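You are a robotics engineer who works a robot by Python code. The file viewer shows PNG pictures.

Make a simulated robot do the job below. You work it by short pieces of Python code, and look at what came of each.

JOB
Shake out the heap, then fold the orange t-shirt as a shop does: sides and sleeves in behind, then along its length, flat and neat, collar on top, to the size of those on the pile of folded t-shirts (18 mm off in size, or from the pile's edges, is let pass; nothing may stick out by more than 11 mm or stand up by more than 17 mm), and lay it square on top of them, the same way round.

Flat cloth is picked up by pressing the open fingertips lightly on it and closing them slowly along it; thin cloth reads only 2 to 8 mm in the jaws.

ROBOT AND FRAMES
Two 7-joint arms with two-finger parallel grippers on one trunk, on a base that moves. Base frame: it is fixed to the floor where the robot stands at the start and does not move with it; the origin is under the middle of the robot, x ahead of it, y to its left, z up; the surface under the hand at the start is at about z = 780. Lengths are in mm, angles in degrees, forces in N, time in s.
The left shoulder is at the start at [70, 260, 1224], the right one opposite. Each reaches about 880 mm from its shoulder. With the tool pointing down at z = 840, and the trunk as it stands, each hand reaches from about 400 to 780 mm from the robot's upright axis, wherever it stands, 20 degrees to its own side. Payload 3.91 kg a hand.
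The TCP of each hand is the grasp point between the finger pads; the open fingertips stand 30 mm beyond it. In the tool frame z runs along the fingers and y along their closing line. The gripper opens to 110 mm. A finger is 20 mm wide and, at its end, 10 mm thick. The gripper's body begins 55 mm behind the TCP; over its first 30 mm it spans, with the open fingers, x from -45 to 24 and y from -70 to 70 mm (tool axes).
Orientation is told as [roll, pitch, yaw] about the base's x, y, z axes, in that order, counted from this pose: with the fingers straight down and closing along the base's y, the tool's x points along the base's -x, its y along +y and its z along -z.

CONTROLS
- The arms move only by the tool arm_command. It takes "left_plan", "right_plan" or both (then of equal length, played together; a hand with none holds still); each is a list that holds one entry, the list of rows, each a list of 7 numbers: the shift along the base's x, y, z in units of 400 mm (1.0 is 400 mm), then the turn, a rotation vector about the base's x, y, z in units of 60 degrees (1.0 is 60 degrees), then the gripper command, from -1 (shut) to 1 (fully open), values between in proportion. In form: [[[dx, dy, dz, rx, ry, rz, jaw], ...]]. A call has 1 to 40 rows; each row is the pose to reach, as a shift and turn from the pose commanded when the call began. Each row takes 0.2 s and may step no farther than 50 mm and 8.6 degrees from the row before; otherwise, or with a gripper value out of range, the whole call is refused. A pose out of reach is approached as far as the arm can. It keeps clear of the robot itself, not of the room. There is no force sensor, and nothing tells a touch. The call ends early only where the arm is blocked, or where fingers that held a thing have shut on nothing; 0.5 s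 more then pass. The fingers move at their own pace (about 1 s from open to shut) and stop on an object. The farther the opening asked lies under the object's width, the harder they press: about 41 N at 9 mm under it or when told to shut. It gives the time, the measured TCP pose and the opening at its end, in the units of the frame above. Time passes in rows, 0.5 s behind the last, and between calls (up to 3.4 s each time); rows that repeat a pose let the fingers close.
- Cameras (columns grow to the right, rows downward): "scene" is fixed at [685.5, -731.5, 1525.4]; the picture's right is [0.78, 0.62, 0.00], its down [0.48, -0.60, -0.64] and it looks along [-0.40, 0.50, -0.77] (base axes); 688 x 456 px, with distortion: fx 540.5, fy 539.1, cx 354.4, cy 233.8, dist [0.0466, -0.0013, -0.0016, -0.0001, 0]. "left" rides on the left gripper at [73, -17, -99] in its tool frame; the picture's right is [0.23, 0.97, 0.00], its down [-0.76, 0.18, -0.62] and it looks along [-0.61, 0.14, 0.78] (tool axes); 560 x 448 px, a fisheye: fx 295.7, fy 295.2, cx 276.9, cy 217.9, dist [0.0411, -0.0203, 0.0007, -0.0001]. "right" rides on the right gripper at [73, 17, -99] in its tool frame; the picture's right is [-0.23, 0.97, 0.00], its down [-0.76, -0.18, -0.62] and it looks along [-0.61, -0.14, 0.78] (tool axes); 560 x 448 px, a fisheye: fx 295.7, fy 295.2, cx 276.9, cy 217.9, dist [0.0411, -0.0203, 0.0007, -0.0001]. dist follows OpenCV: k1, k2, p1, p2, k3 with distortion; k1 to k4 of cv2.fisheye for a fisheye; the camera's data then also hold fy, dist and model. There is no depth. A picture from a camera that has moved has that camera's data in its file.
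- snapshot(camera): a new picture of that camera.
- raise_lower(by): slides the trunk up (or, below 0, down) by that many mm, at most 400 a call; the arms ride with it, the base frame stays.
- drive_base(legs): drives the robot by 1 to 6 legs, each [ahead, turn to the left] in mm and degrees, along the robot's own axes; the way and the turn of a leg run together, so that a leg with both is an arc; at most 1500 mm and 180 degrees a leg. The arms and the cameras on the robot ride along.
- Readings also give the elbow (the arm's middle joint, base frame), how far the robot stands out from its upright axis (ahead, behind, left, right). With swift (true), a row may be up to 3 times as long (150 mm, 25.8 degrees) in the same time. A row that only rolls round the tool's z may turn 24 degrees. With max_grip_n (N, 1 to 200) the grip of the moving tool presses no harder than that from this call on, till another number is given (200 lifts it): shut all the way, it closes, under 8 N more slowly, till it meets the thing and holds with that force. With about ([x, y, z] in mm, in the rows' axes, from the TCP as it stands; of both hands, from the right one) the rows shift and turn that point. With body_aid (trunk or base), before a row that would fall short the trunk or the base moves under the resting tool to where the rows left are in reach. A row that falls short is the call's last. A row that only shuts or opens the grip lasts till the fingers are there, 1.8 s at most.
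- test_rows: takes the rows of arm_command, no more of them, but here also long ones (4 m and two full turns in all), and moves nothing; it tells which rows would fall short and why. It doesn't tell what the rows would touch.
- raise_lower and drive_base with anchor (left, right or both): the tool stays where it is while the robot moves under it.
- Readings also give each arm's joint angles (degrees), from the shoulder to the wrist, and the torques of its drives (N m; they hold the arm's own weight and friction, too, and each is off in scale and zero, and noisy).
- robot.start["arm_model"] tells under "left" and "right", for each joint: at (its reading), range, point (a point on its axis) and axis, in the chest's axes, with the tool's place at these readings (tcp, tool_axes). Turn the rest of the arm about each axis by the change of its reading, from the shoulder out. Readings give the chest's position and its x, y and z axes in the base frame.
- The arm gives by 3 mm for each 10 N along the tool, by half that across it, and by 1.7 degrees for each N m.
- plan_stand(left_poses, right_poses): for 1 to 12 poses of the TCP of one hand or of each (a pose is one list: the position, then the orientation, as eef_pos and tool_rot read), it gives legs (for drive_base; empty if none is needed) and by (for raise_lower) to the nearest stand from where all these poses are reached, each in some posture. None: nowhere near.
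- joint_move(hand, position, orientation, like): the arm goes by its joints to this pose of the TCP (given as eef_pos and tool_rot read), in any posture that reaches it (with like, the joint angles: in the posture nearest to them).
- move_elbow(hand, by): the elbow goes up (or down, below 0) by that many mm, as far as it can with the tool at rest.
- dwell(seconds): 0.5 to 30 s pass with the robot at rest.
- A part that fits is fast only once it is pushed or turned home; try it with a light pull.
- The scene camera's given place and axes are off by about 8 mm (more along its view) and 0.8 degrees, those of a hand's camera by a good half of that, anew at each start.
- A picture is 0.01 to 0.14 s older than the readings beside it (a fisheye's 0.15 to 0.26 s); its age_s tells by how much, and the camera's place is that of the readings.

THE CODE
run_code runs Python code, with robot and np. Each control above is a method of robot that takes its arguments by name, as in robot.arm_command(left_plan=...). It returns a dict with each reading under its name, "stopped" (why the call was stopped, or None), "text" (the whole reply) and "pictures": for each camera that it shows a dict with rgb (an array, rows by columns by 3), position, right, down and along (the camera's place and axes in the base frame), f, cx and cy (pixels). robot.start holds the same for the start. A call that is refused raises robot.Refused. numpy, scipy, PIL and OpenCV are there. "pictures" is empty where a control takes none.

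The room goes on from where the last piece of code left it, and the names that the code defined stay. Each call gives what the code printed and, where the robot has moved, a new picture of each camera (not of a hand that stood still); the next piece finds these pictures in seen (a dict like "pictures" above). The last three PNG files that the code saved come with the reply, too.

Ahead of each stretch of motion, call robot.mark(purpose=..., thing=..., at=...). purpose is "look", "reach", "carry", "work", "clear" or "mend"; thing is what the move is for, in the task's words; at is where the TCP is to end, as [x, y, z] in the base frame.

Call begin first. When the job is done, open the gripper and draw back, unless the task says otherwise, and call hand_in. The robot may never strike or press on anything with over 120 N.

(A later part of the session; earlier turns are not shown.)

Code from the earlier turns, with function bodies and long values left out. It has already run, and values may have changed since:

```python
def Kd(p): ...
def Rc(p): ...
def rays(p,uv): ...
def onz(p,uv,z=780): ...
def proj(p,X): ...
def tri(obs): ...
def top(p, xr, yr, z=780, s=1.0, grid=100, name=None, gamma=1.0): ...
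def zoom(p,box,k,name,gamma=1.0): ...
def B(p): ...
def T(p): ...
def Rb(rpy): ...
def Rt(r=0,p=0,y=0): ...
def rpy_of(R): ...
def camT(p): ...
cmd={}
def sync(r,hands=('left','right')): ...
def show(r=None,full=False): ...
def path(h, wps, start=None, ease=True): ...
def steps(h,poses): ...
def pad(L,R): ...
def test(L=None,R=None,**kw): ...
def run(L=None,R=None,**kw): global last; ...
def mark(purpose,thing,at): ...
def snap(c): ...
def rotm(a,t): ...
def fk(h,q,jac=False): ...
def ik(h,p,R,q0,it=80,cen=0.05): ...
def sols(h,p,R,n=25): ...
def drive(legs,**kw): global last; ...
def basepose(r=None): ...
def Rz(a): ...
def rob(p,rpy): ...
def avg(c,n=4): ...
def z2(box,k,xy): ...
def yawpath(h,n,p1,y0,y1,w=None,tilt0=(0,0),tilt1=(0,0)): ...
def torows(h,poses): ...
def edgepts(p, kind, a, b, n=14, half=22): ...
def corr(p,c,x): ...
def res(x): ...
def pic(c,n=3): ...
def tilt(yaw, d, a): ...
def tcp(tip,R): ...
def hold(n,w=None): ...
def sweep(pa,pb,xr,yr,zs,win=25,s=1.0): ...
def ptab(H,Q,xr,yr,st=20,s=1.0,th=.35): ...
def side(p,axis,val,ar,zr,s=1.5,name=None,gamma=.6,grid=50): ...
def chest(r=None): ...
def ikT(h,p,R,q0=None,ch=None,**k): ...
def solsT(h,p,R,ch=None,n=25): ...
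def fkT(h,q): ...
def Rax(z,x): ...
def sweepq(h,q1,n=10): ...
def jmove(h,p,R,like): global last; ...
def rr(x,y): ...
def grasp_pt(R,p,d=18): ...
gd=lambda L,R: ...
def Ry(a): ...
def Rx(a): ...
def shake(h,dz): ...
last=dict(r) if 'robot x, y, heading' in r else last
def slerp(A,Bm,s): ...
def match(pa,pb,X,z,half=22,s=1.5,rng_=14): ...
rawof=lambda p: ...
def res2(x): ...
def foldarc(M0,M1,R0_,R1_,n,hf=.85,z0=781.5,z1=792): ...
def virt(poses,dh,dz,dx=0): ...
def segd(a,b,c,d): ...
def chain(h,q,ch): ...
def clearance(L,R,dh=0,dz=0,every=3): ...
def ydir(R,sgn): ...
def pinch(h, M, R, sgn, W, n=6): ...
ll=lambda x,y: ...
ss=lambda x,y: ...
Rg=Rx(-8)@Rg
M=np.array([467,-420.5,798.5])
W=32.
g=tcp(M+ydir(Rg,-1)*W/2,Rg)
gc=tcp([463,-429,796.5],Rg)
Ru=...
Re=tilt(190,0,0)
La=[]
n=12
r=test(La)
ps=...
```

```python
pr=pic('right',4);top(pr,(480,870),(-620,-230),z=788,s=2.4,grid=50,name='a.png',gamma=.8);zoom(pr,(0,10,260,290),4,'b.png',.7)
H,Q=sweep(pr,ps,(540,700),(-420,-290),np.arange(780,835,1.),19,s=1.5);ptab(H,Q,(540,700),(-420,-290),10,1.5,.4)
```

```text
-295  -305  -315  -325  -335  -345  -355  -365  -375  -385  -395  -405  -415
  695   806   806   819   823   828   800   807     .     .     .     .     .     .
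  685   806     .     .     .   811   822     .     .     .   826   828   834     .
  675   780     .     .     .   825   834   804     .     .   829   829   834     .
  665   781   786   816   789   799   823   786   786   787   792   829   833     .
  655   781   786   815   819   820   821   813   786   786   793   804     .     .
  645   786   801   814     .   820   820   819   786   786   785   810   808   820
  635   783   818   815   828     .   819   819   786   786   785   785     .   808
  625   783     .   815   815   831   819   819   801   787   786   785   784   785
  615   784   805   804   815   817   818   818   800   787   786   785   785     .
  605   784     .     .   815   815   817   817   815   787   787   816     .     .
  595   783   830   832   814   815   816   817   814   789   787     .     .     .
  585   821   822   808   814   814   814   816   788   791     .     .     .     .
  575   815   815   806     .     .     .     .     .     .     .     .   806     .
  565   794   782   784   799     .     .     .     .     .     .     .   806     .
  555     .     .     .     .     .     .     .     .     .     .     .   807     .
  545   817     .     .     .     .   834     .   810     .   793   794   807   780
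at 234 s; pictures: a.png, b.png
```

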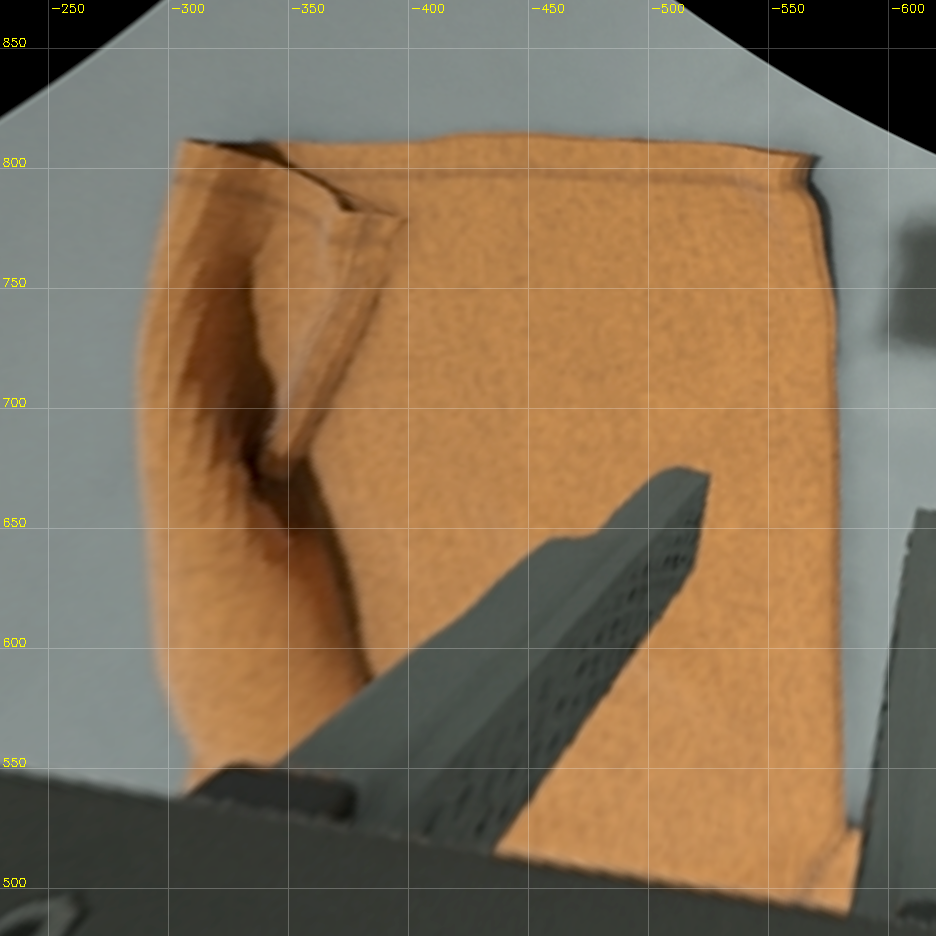

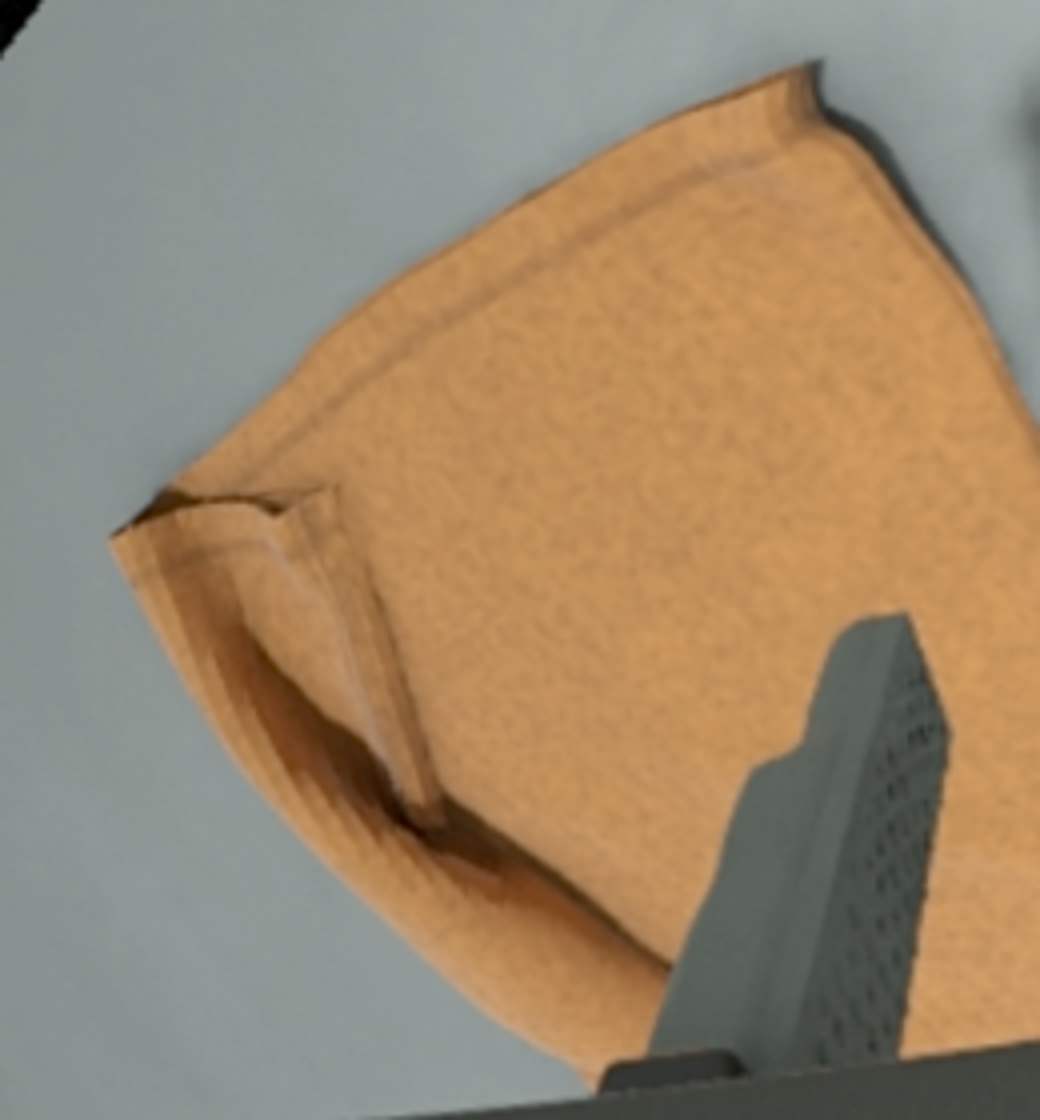

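```python
prA=pr;sync(last,['right'])
Rg=tilt(165,0,3)
Rp=path('right',[(9,tcp([772,-388,835],Rg),Rg,30)])
r=test(None,Rp)
if 'short' not in r['text']:
    mark('mend','left hem corner of the orange t-shirt',Rp[-1][0]);run(None,Rp);show();pr=pic('right',5)
    top(pr,(660,840),(-460,-280),z=789,s=5,grid=20,name='a.png',gamma=.7)
    H,Q=sweep(pr,prA,(730,820),(-430,-300),np.arange(778,825,.5),13,s=2);ptab(H,Q,(730,820),(-430,-300),8,2,.4)
```

```text
right 9 max step (np.float64(39.4), np.float64(1.0))
every row is in reach
left pos [ 434.9 -427.5  826.1] rpy [   5.   -1. -170.] w 2.9 | cmd [ 435.  -428.4  825.9] q [82.4, -20.6, -112.2, 101.8, -67.2, -12.0, 23.0] elbow [ 488. -188. 1167.]
right pos [ 770.5 -387.7  865.5] rpy [ -0.7   2.7 165. ] w 30.7 | cmd [ 770.4 -388.   865. ] q [92.2, 13.4, -118.0, 70.6, -63.9, 8.1, 2.3] elbow [ 652. -579. 1224.]
t 236.0 stopped None base [ 128.1 -417. ] 18.2 chest z 1224.0
       -304  -312  -320  -328  -336  -344  -352  -360  -368  -376  -384  -392  -400  -408  -416  -424
  816   823   798   786   778   779   786   789   781   778   778   778   779   778   778   779   778
  808   791   781   785   792   782   784   788   778   783   783   781   781   781   780   781   779
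  800   796   783   805   778   782   794   819   795   807   783   781   782   782   782   782   782
  792     .   822   805   807   780   796     .   791   810   794   781   782   783   782   782   782
  784   802   806   807   806   807   808   782   790   792   793   781   783   782   783   783   783
  776   803   807   809   809   809   811     .   807   782   789   789   787   787   783   783   783
  768     .   799   805   794     .     .   793   809   809   789   788   788   783   783   783   783
  760   795   799   790   781   782   780   819   810   811   818   788   788   792   782   783   784
  752   795   786   790   780   814   802   805   807   811   793   787   791   793   797   783   783
  744     .   785   798   818     .   799   778   802   791   793   815   815   794   821   822   783
  736   824   824   796   798   795   794   795   790   791     .   818   819   784   824   824   823
at 236 s; pictures: scene, right, a.png
```

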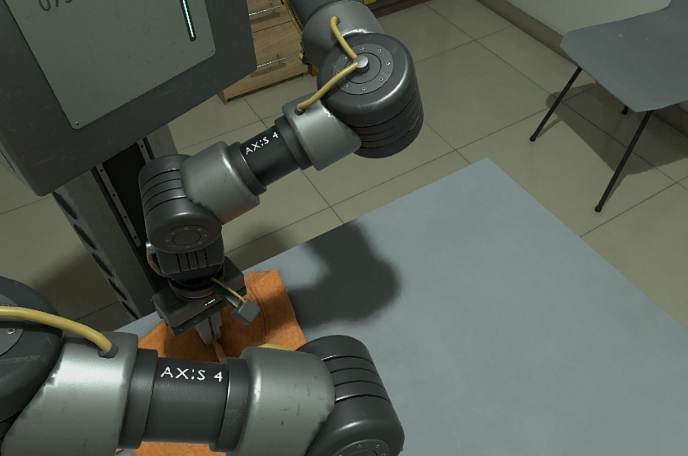

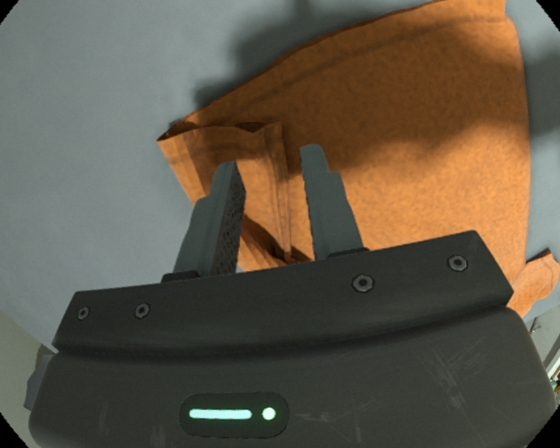

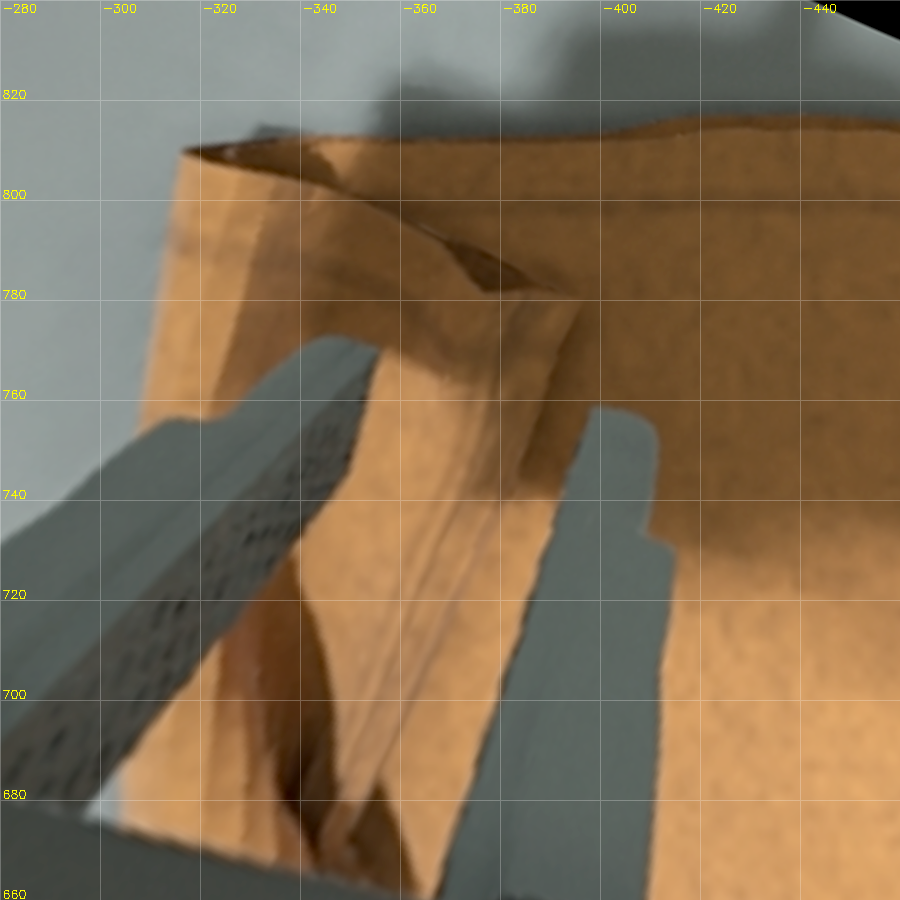

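```python
Rg=tilt(159,0,0);M=np.array([768,-366.5,785.0]);W=32.
Rp=pinch('right',M,Rg,-1,W)
r=test(None,Rp)
if 'short' not in r['text']:
    run(None,Rp);show();pr=pic('right');zoom(pr,(130,70,380,280),4,'a.png',.6)
```

```text
right 12 max step (np.float64(17.5), np.float64(2.3))
every row is in reach
left pos [ 434.8 -427.6  826.2] rpy [   5.   -1. -170.] w 2.9 | cmd [ 435.  -428.4  825.9] q [82.4, -20.6, -112.2, 101.8, -67.2, -12.0, 23.0] elbow [ 487. -189. 1167.]
right pos [ 767.3 -368.1  816. ] rpy [1.00e-01 0.00e+00 1.59e+02] w 2.5 | cmd [ 767.5 -367.9  815. ] q [85.7, 8.0, -118.4, 58.6, -62.7, 10.9, 3.5] elbow [ 643. -544. 1181.]
t 238.5 stopped None base [ 128.1 -417. ] 18.2 chest z 1224.0
at 239 s; pictures: scene, right, a.png
```

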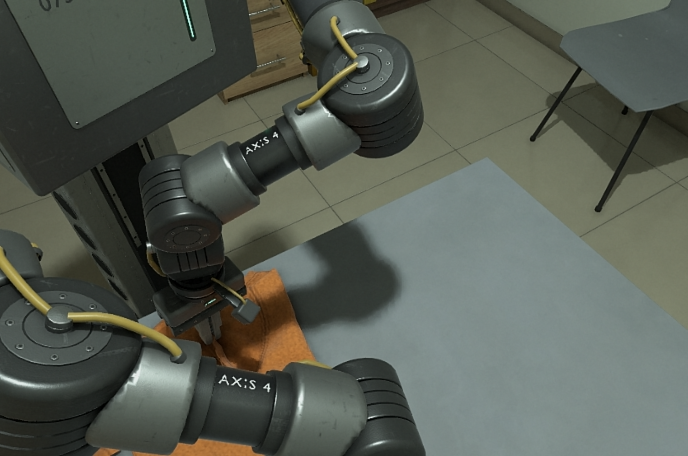

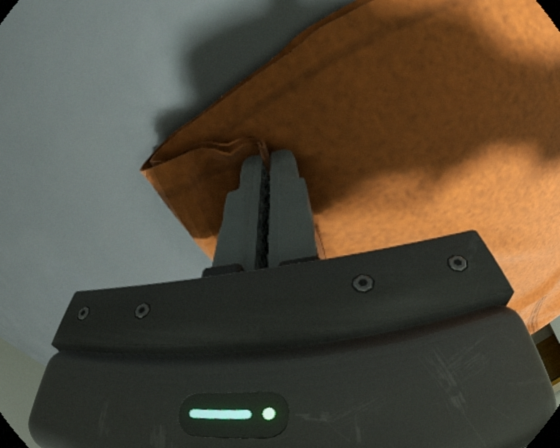

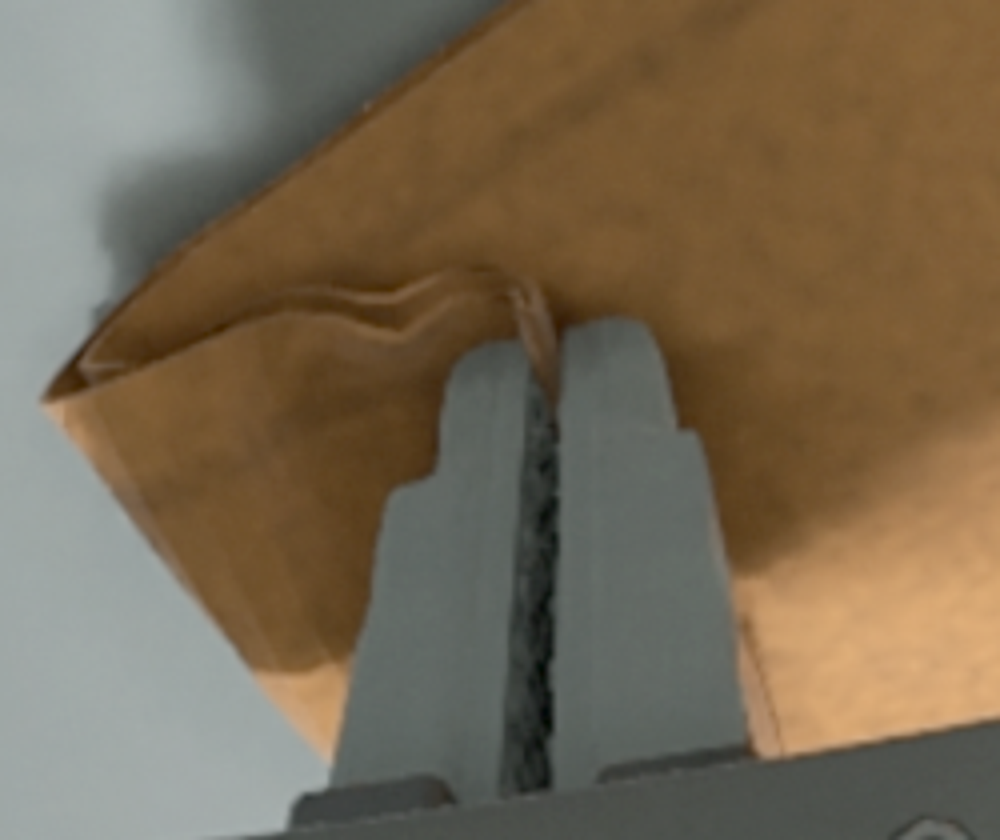

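```python
Rf=Rx(10)@tilt(178,0,6);Rl=cmd['left'][1]
Rp=path('right',[(6,tcp([795,-350,822],Rf),Rf,0),(3,tcp([802,-352,818],Rf),None,0)])
La=path('left',[(6,tcp([443,-412,850],Rl),None,0),(3,tcp([443,-414,846],Rl),None,0)])
r=test(La,Rp)
if 'short' not in r['text']:
    mark('work','straighten the left side fold',Rp[-1][0]);run(La,Rp);show();pr=pic('right');ps=pic('scene');pl=pic('left')
    zoom(pr,(130,70,380,280),4,'a.png',.6);zoom(pl,(30,0,390,280),3,'b.png',.6)
```

```text
left 9 max step (np.float64(13.9), np.float64(0.0))
right 9 max step (np.float64(10.8), np.float64(5.3))
every row is in reach
left pos [ 443.3 -410.8  876.3] rpy [   5.   -1. -170.] w 2.9 | cmd [ 443.  -411.4  875.9] q [88.2, -17.4, -106.5, 107.6, -70.3, -7.7, 25.8] elbow [ 493. -168. 1205.]
right pos [ 798.9 -357.7  848. ] rpy [-10.3   5.6 176.7] w 2.5 | cmd [ 798.9 -357.2  847.4] q [90.0, 14.1, -120.0, 66.8, -50.7, 8.1, -11.5] elbow [ 653. -583. 1209.]
t 240.6 stopped None base [ 128.1 -417. ] 18.2 chest z 1224.4
at 241 s; pictures: scene, right, left, a.png, b.png
```

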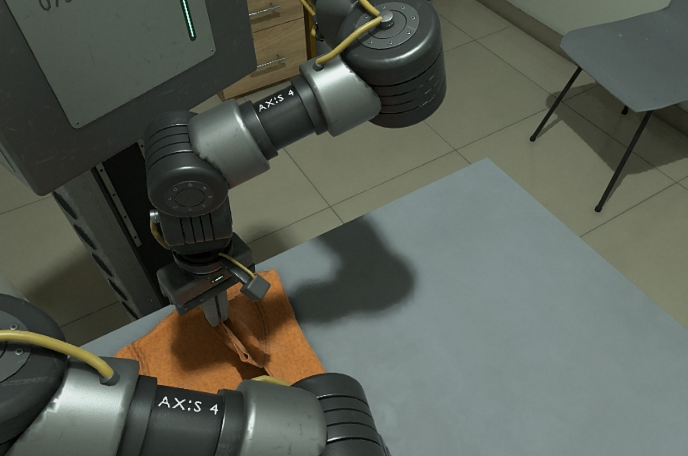

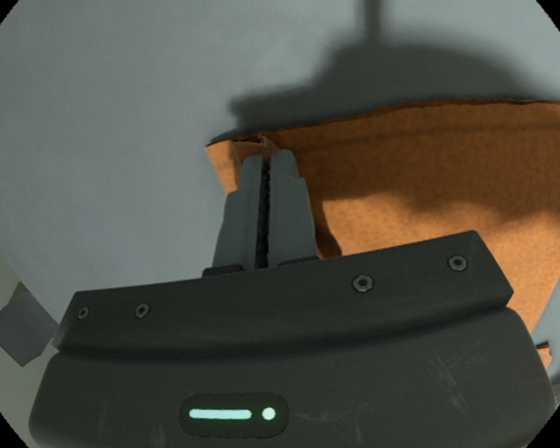

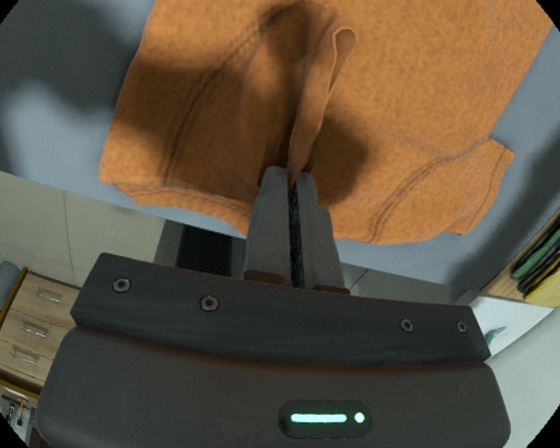

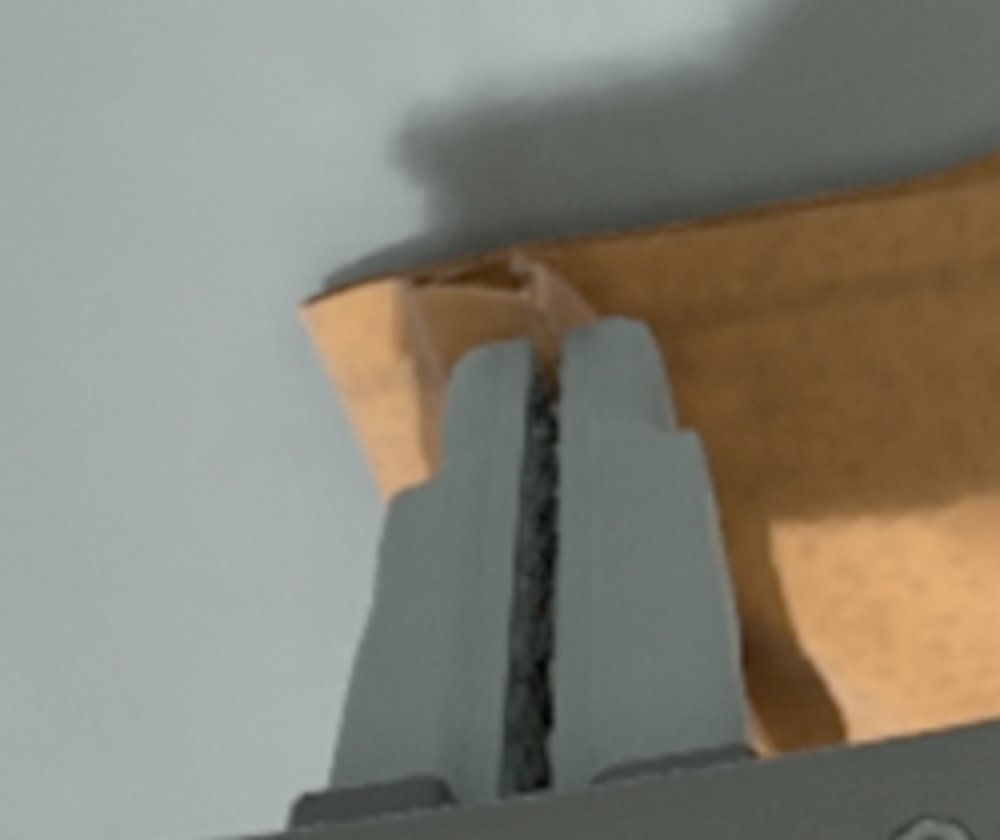

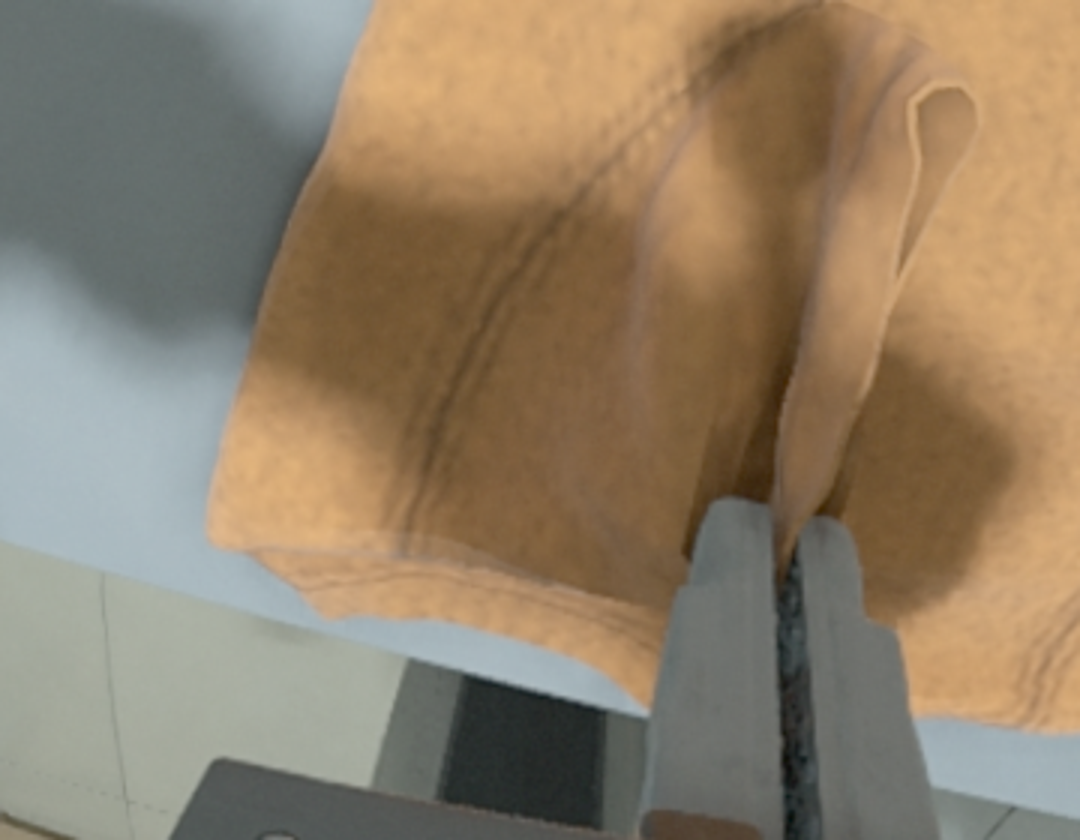

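```python
show()
print(cmd)
```

```text
left pos [ 443.3 -410.8  876.3] rpy [   5.   -1. -170.] w 2.9 | cmd [ 443.  -411.4  875.9] q [88.2, -17.4, -106.5, 107.6, -70.3, -7.7, 25.8] elbow [ 493. -168. 1205.]
right pos [ 798.9 -357.7  848. ] rpy [-10.3   5.6 176.7] w 2.5 | cmd [ 798.9 -357.2  847.4] q [90.0, 14.1, -120.0, 66.8, -50.7, 8.1, -11.5] elbow [ 653. -583. 1209.]
t 240.6 stopped None base [ 128.1 -417. ] 18.2 chest z 1224.4
{'left': [array([ 443.        , -411.38532772,  875.88584094]), array([[ 0.98480775,  0.17364818,  0.        ],
       [ 0.17298739, -0.98106026, -0.08715574],
       [-0.01513444,  0.08583165, -0.9961947 ]]), np.float64(0.0)], 'right': [array([ 798.8641461 , -357.18090744,  847.38238619]), array([[ 0.99391606, -0.03470831,  0.10452846],
       [-0.05250941, -0.98357437,  0.17269691],
       [ 0.0968175 , -0.17713497, -0.97941287]]), np.float64(0.0)]}
at 241 s; pictures: none, as the robot has not moved
```

```python
ps=pic('scene');pl=pic('left');pr=pic('right')
zoom(ps,(0,0,688,456),2,'a.png',.8);zoom(pl,(0,0,560,448),2,'b.png',.7);zoom(pr,(0,0,560,448),2,'c.png',.7)
```

```text
at 241 s; pictures: a.png, b.png, c.png
```

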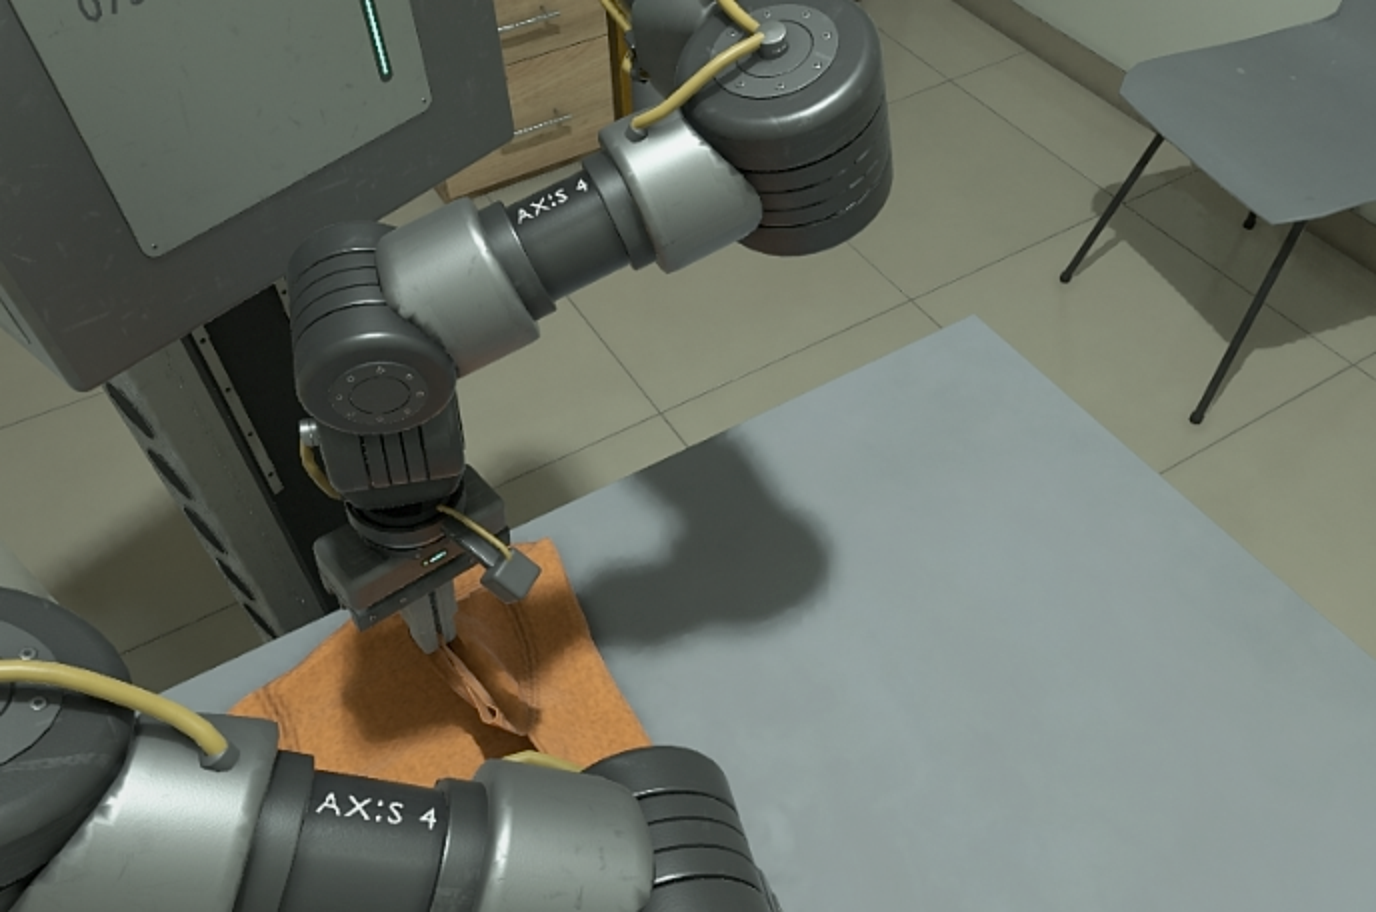

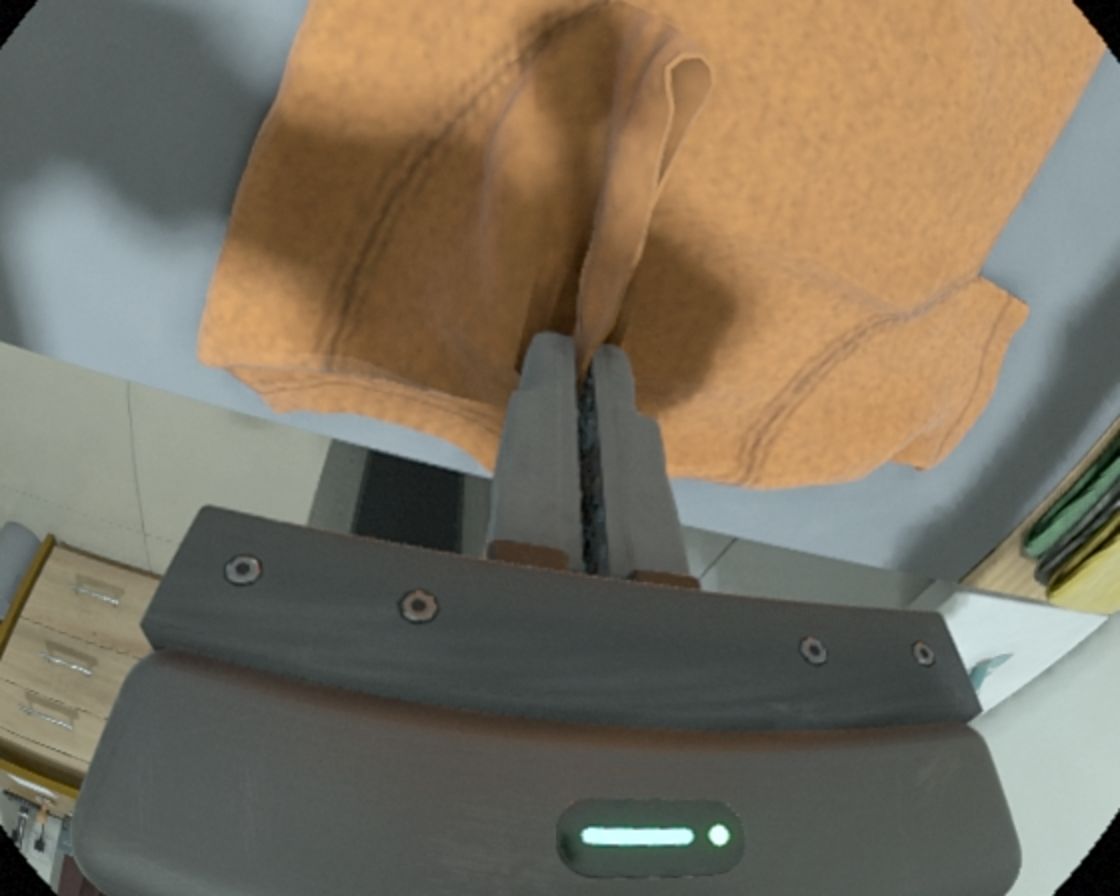

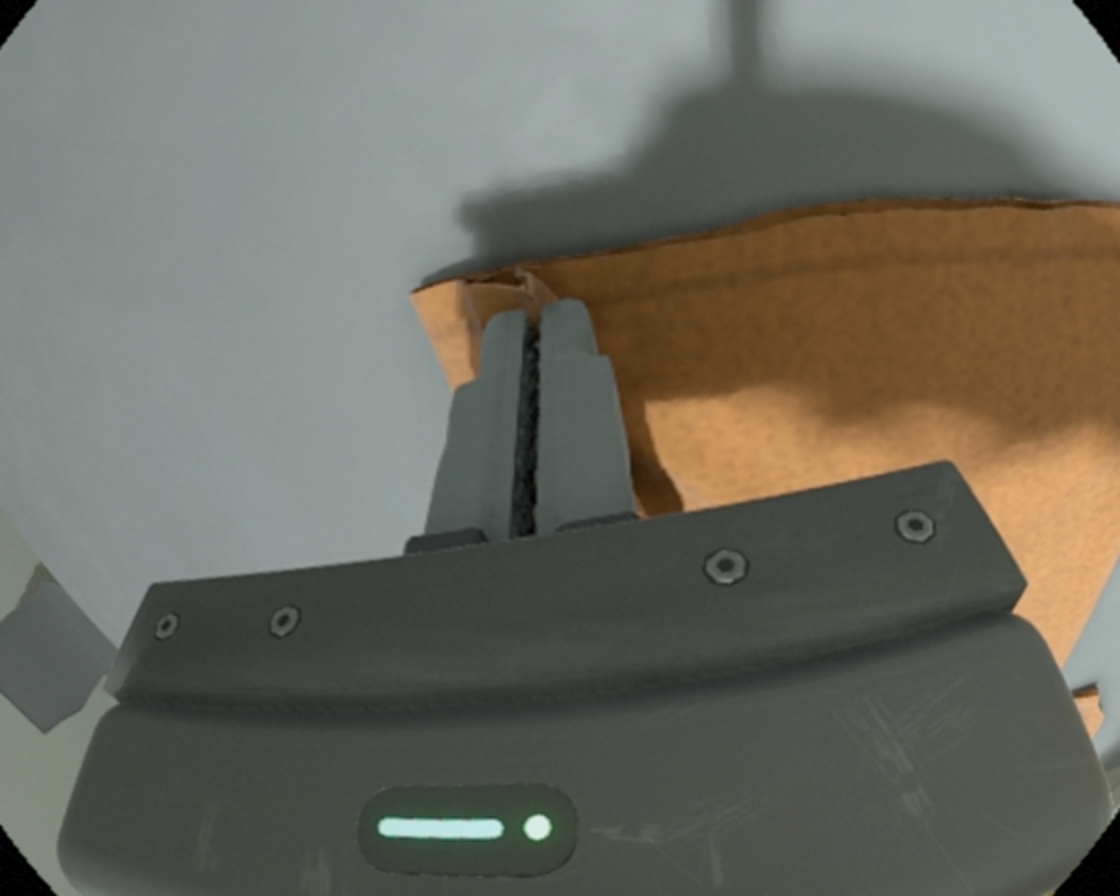

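```python
RL=Rx(28)@tilt(190,0,0);RR=Rx(28)@tilt(178,0,6)
print(cmd['left'][0]+30*cmd['left'][1][:,2])
L=path('left',[(4,tcp([441,-426,822],Rx(14)@tilt(190,0,0)),Rx(14)@tilt(190,0,0),0),(4,tcp([441,-431,797],RL),RL,0)])
R=path('right',[(4,tcp([801,-359,807],Rx(20)@tilt(178,0,6)),Rx(20)@tilt(178,0,6),0),(4,tcp([799,-363,794],RR),RR,0)])
r=test(L,R)
if 'short' not in r['text']:
    mark('work','left side and sleeve of the orange t-shirt',L[-1][0]);run(L,R);show()
    ps=pic('scene');pl=pic('left');pr=pic('right')
    zoom(pl,(0,0,560,448),2,'b.png',.7);zoom(pr,(0,0,560,448),2,'c.png',.7)
```

```text
[ 443. -414.  846.]
left 8 max step (np.float64(10.9), np.float64(6.3))
right 8 max step (np.float64(5.7), np.float64(3.3))
left hand would fall short: row 3, 4, 5, 6, 7, 8 (row 3: joint 2, 5 at its end (1 is at the shoulder); short by 10.0 mm and 6.0 degrees; no clear posture reaches the last pose from here; it does with the tool turned by [-29.0, 5.0, -2.0] degrees about the base axes; with body_aid the robot looks for a place from which the rows are in reach)
at 241 s; pictures: scene
```

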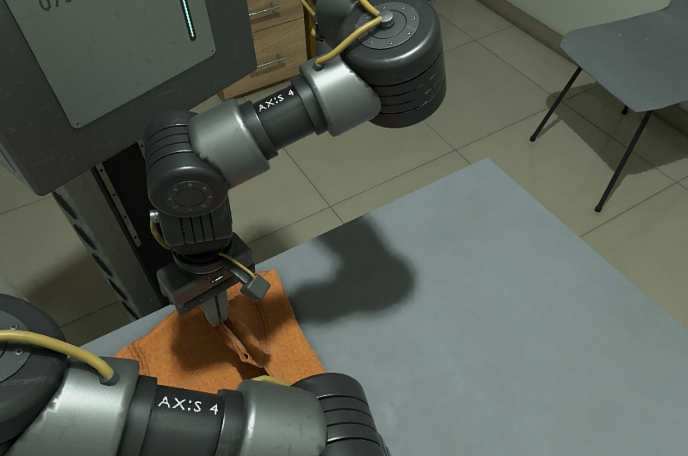

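```python
RL=cmd['left'][1]
L=path('left',[(4,tcp([441,-426,822],RL),RL,0),(4,tcp([441,-431,797],RL),RL,0)])
r=test(L,R)
if 'short' not in r['text']:
    mark('work','left side and sleeve of the orange t-shirt',L[-1][0]);run(L,R);show()
    ps=pic('scene');pl=pic('left');pr=pic('right')
    zoom(pl,(0,0,560,448),2,'b.png',.7);zoom(pr,(0,0,560,448),2,'c.png',.7)
```

```text
left 8 max step (np.float64(8.9), np.float64(0.0))
right 8 max step (np.float64(5.7), np.float64(3.3))
every row is in reach
left pos [ 440.9 -428.3  827.1] rpy [   5.    -1.1 -170. ] w 2.9 | cmd [ 441.  -428.4  826.9] q [82.2, -20.4, -111.7, 100.6, -67.5, -11.6, 21.7] elbow [ 488. -188. 1166.]
right pos [ 796.1 -376.6  820.8] rpy [-28.3   4.2 175.2] w 2.5 | cmd [ 795.9 -377.   820.3] q [82.7, 27.6, -114.6, 74.7, -33.1, 5.7, -17.7] elbow [ 651. -673. 1167.]
t 242.8 stopped None base [ 128.1 -417. ] 18.2 chest z 1224.4
at 243 s; pictures: scene, right, left, b.png, c.png
```

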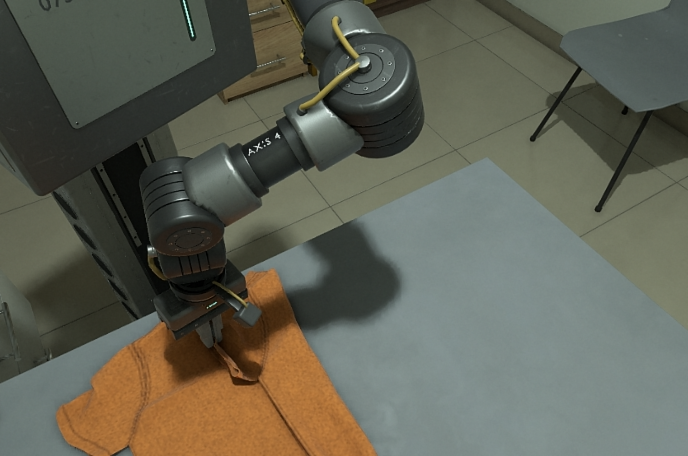

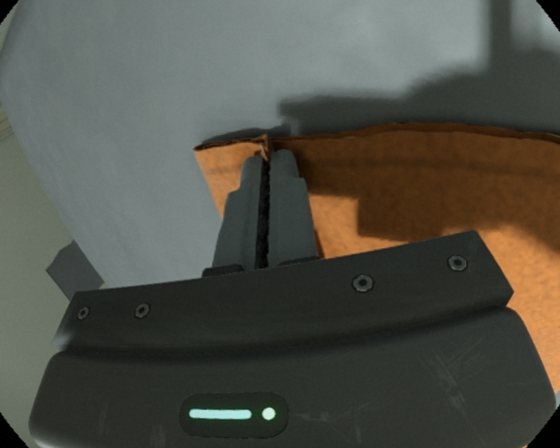

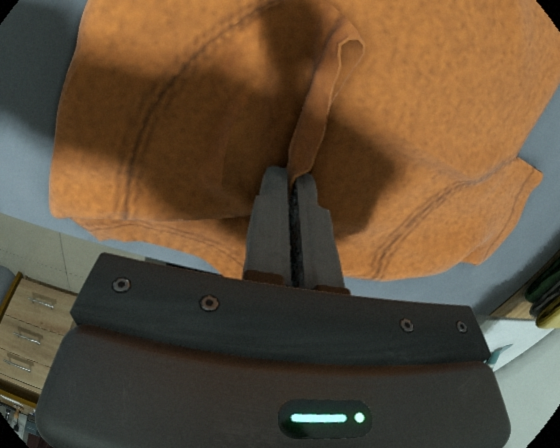

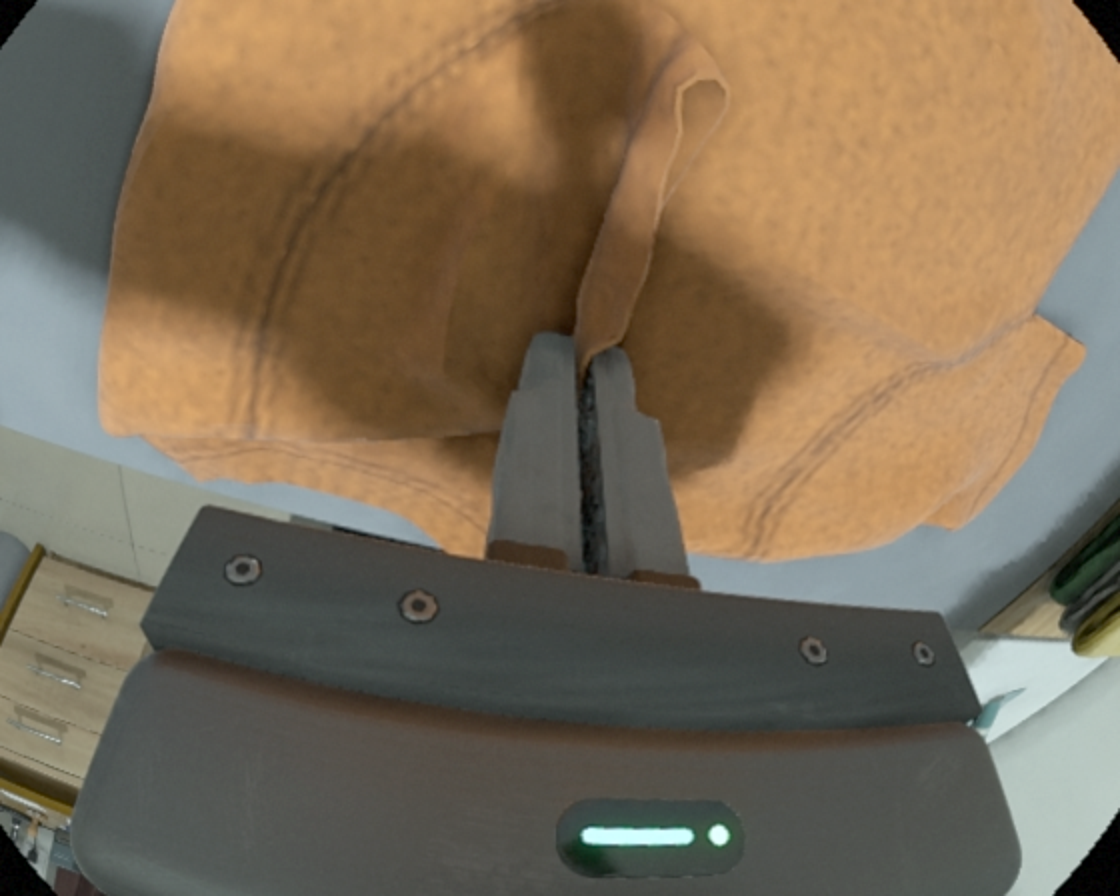

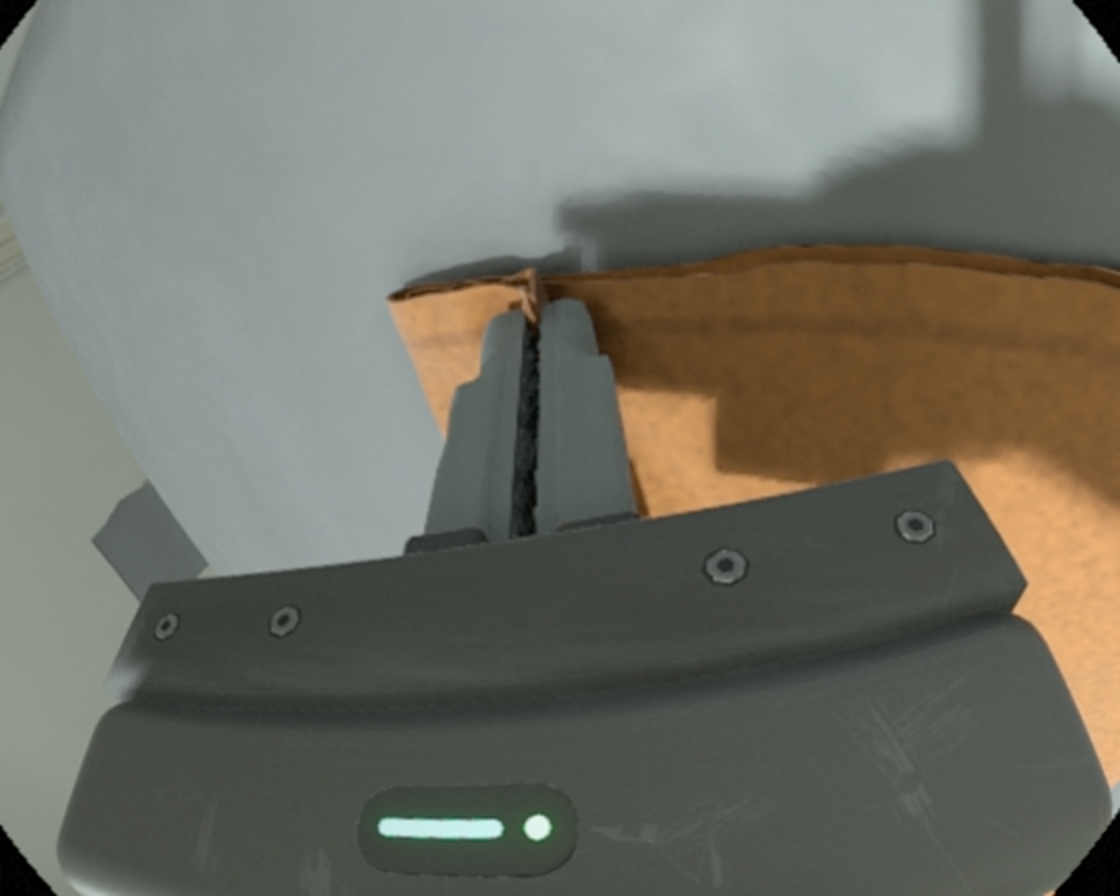

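```python
top(ps,(300,850),(-700,-200),786,2,50,'a.png',.8)
top(pl,(300,600),(-680,-250),786,2.5,50,'b.png',.7)
top(pr,(700,880),(-600,-250),786,3,50,'c.png',.7)
```

```text
at 243 s; pictures: a.png, b.png, c.png
```

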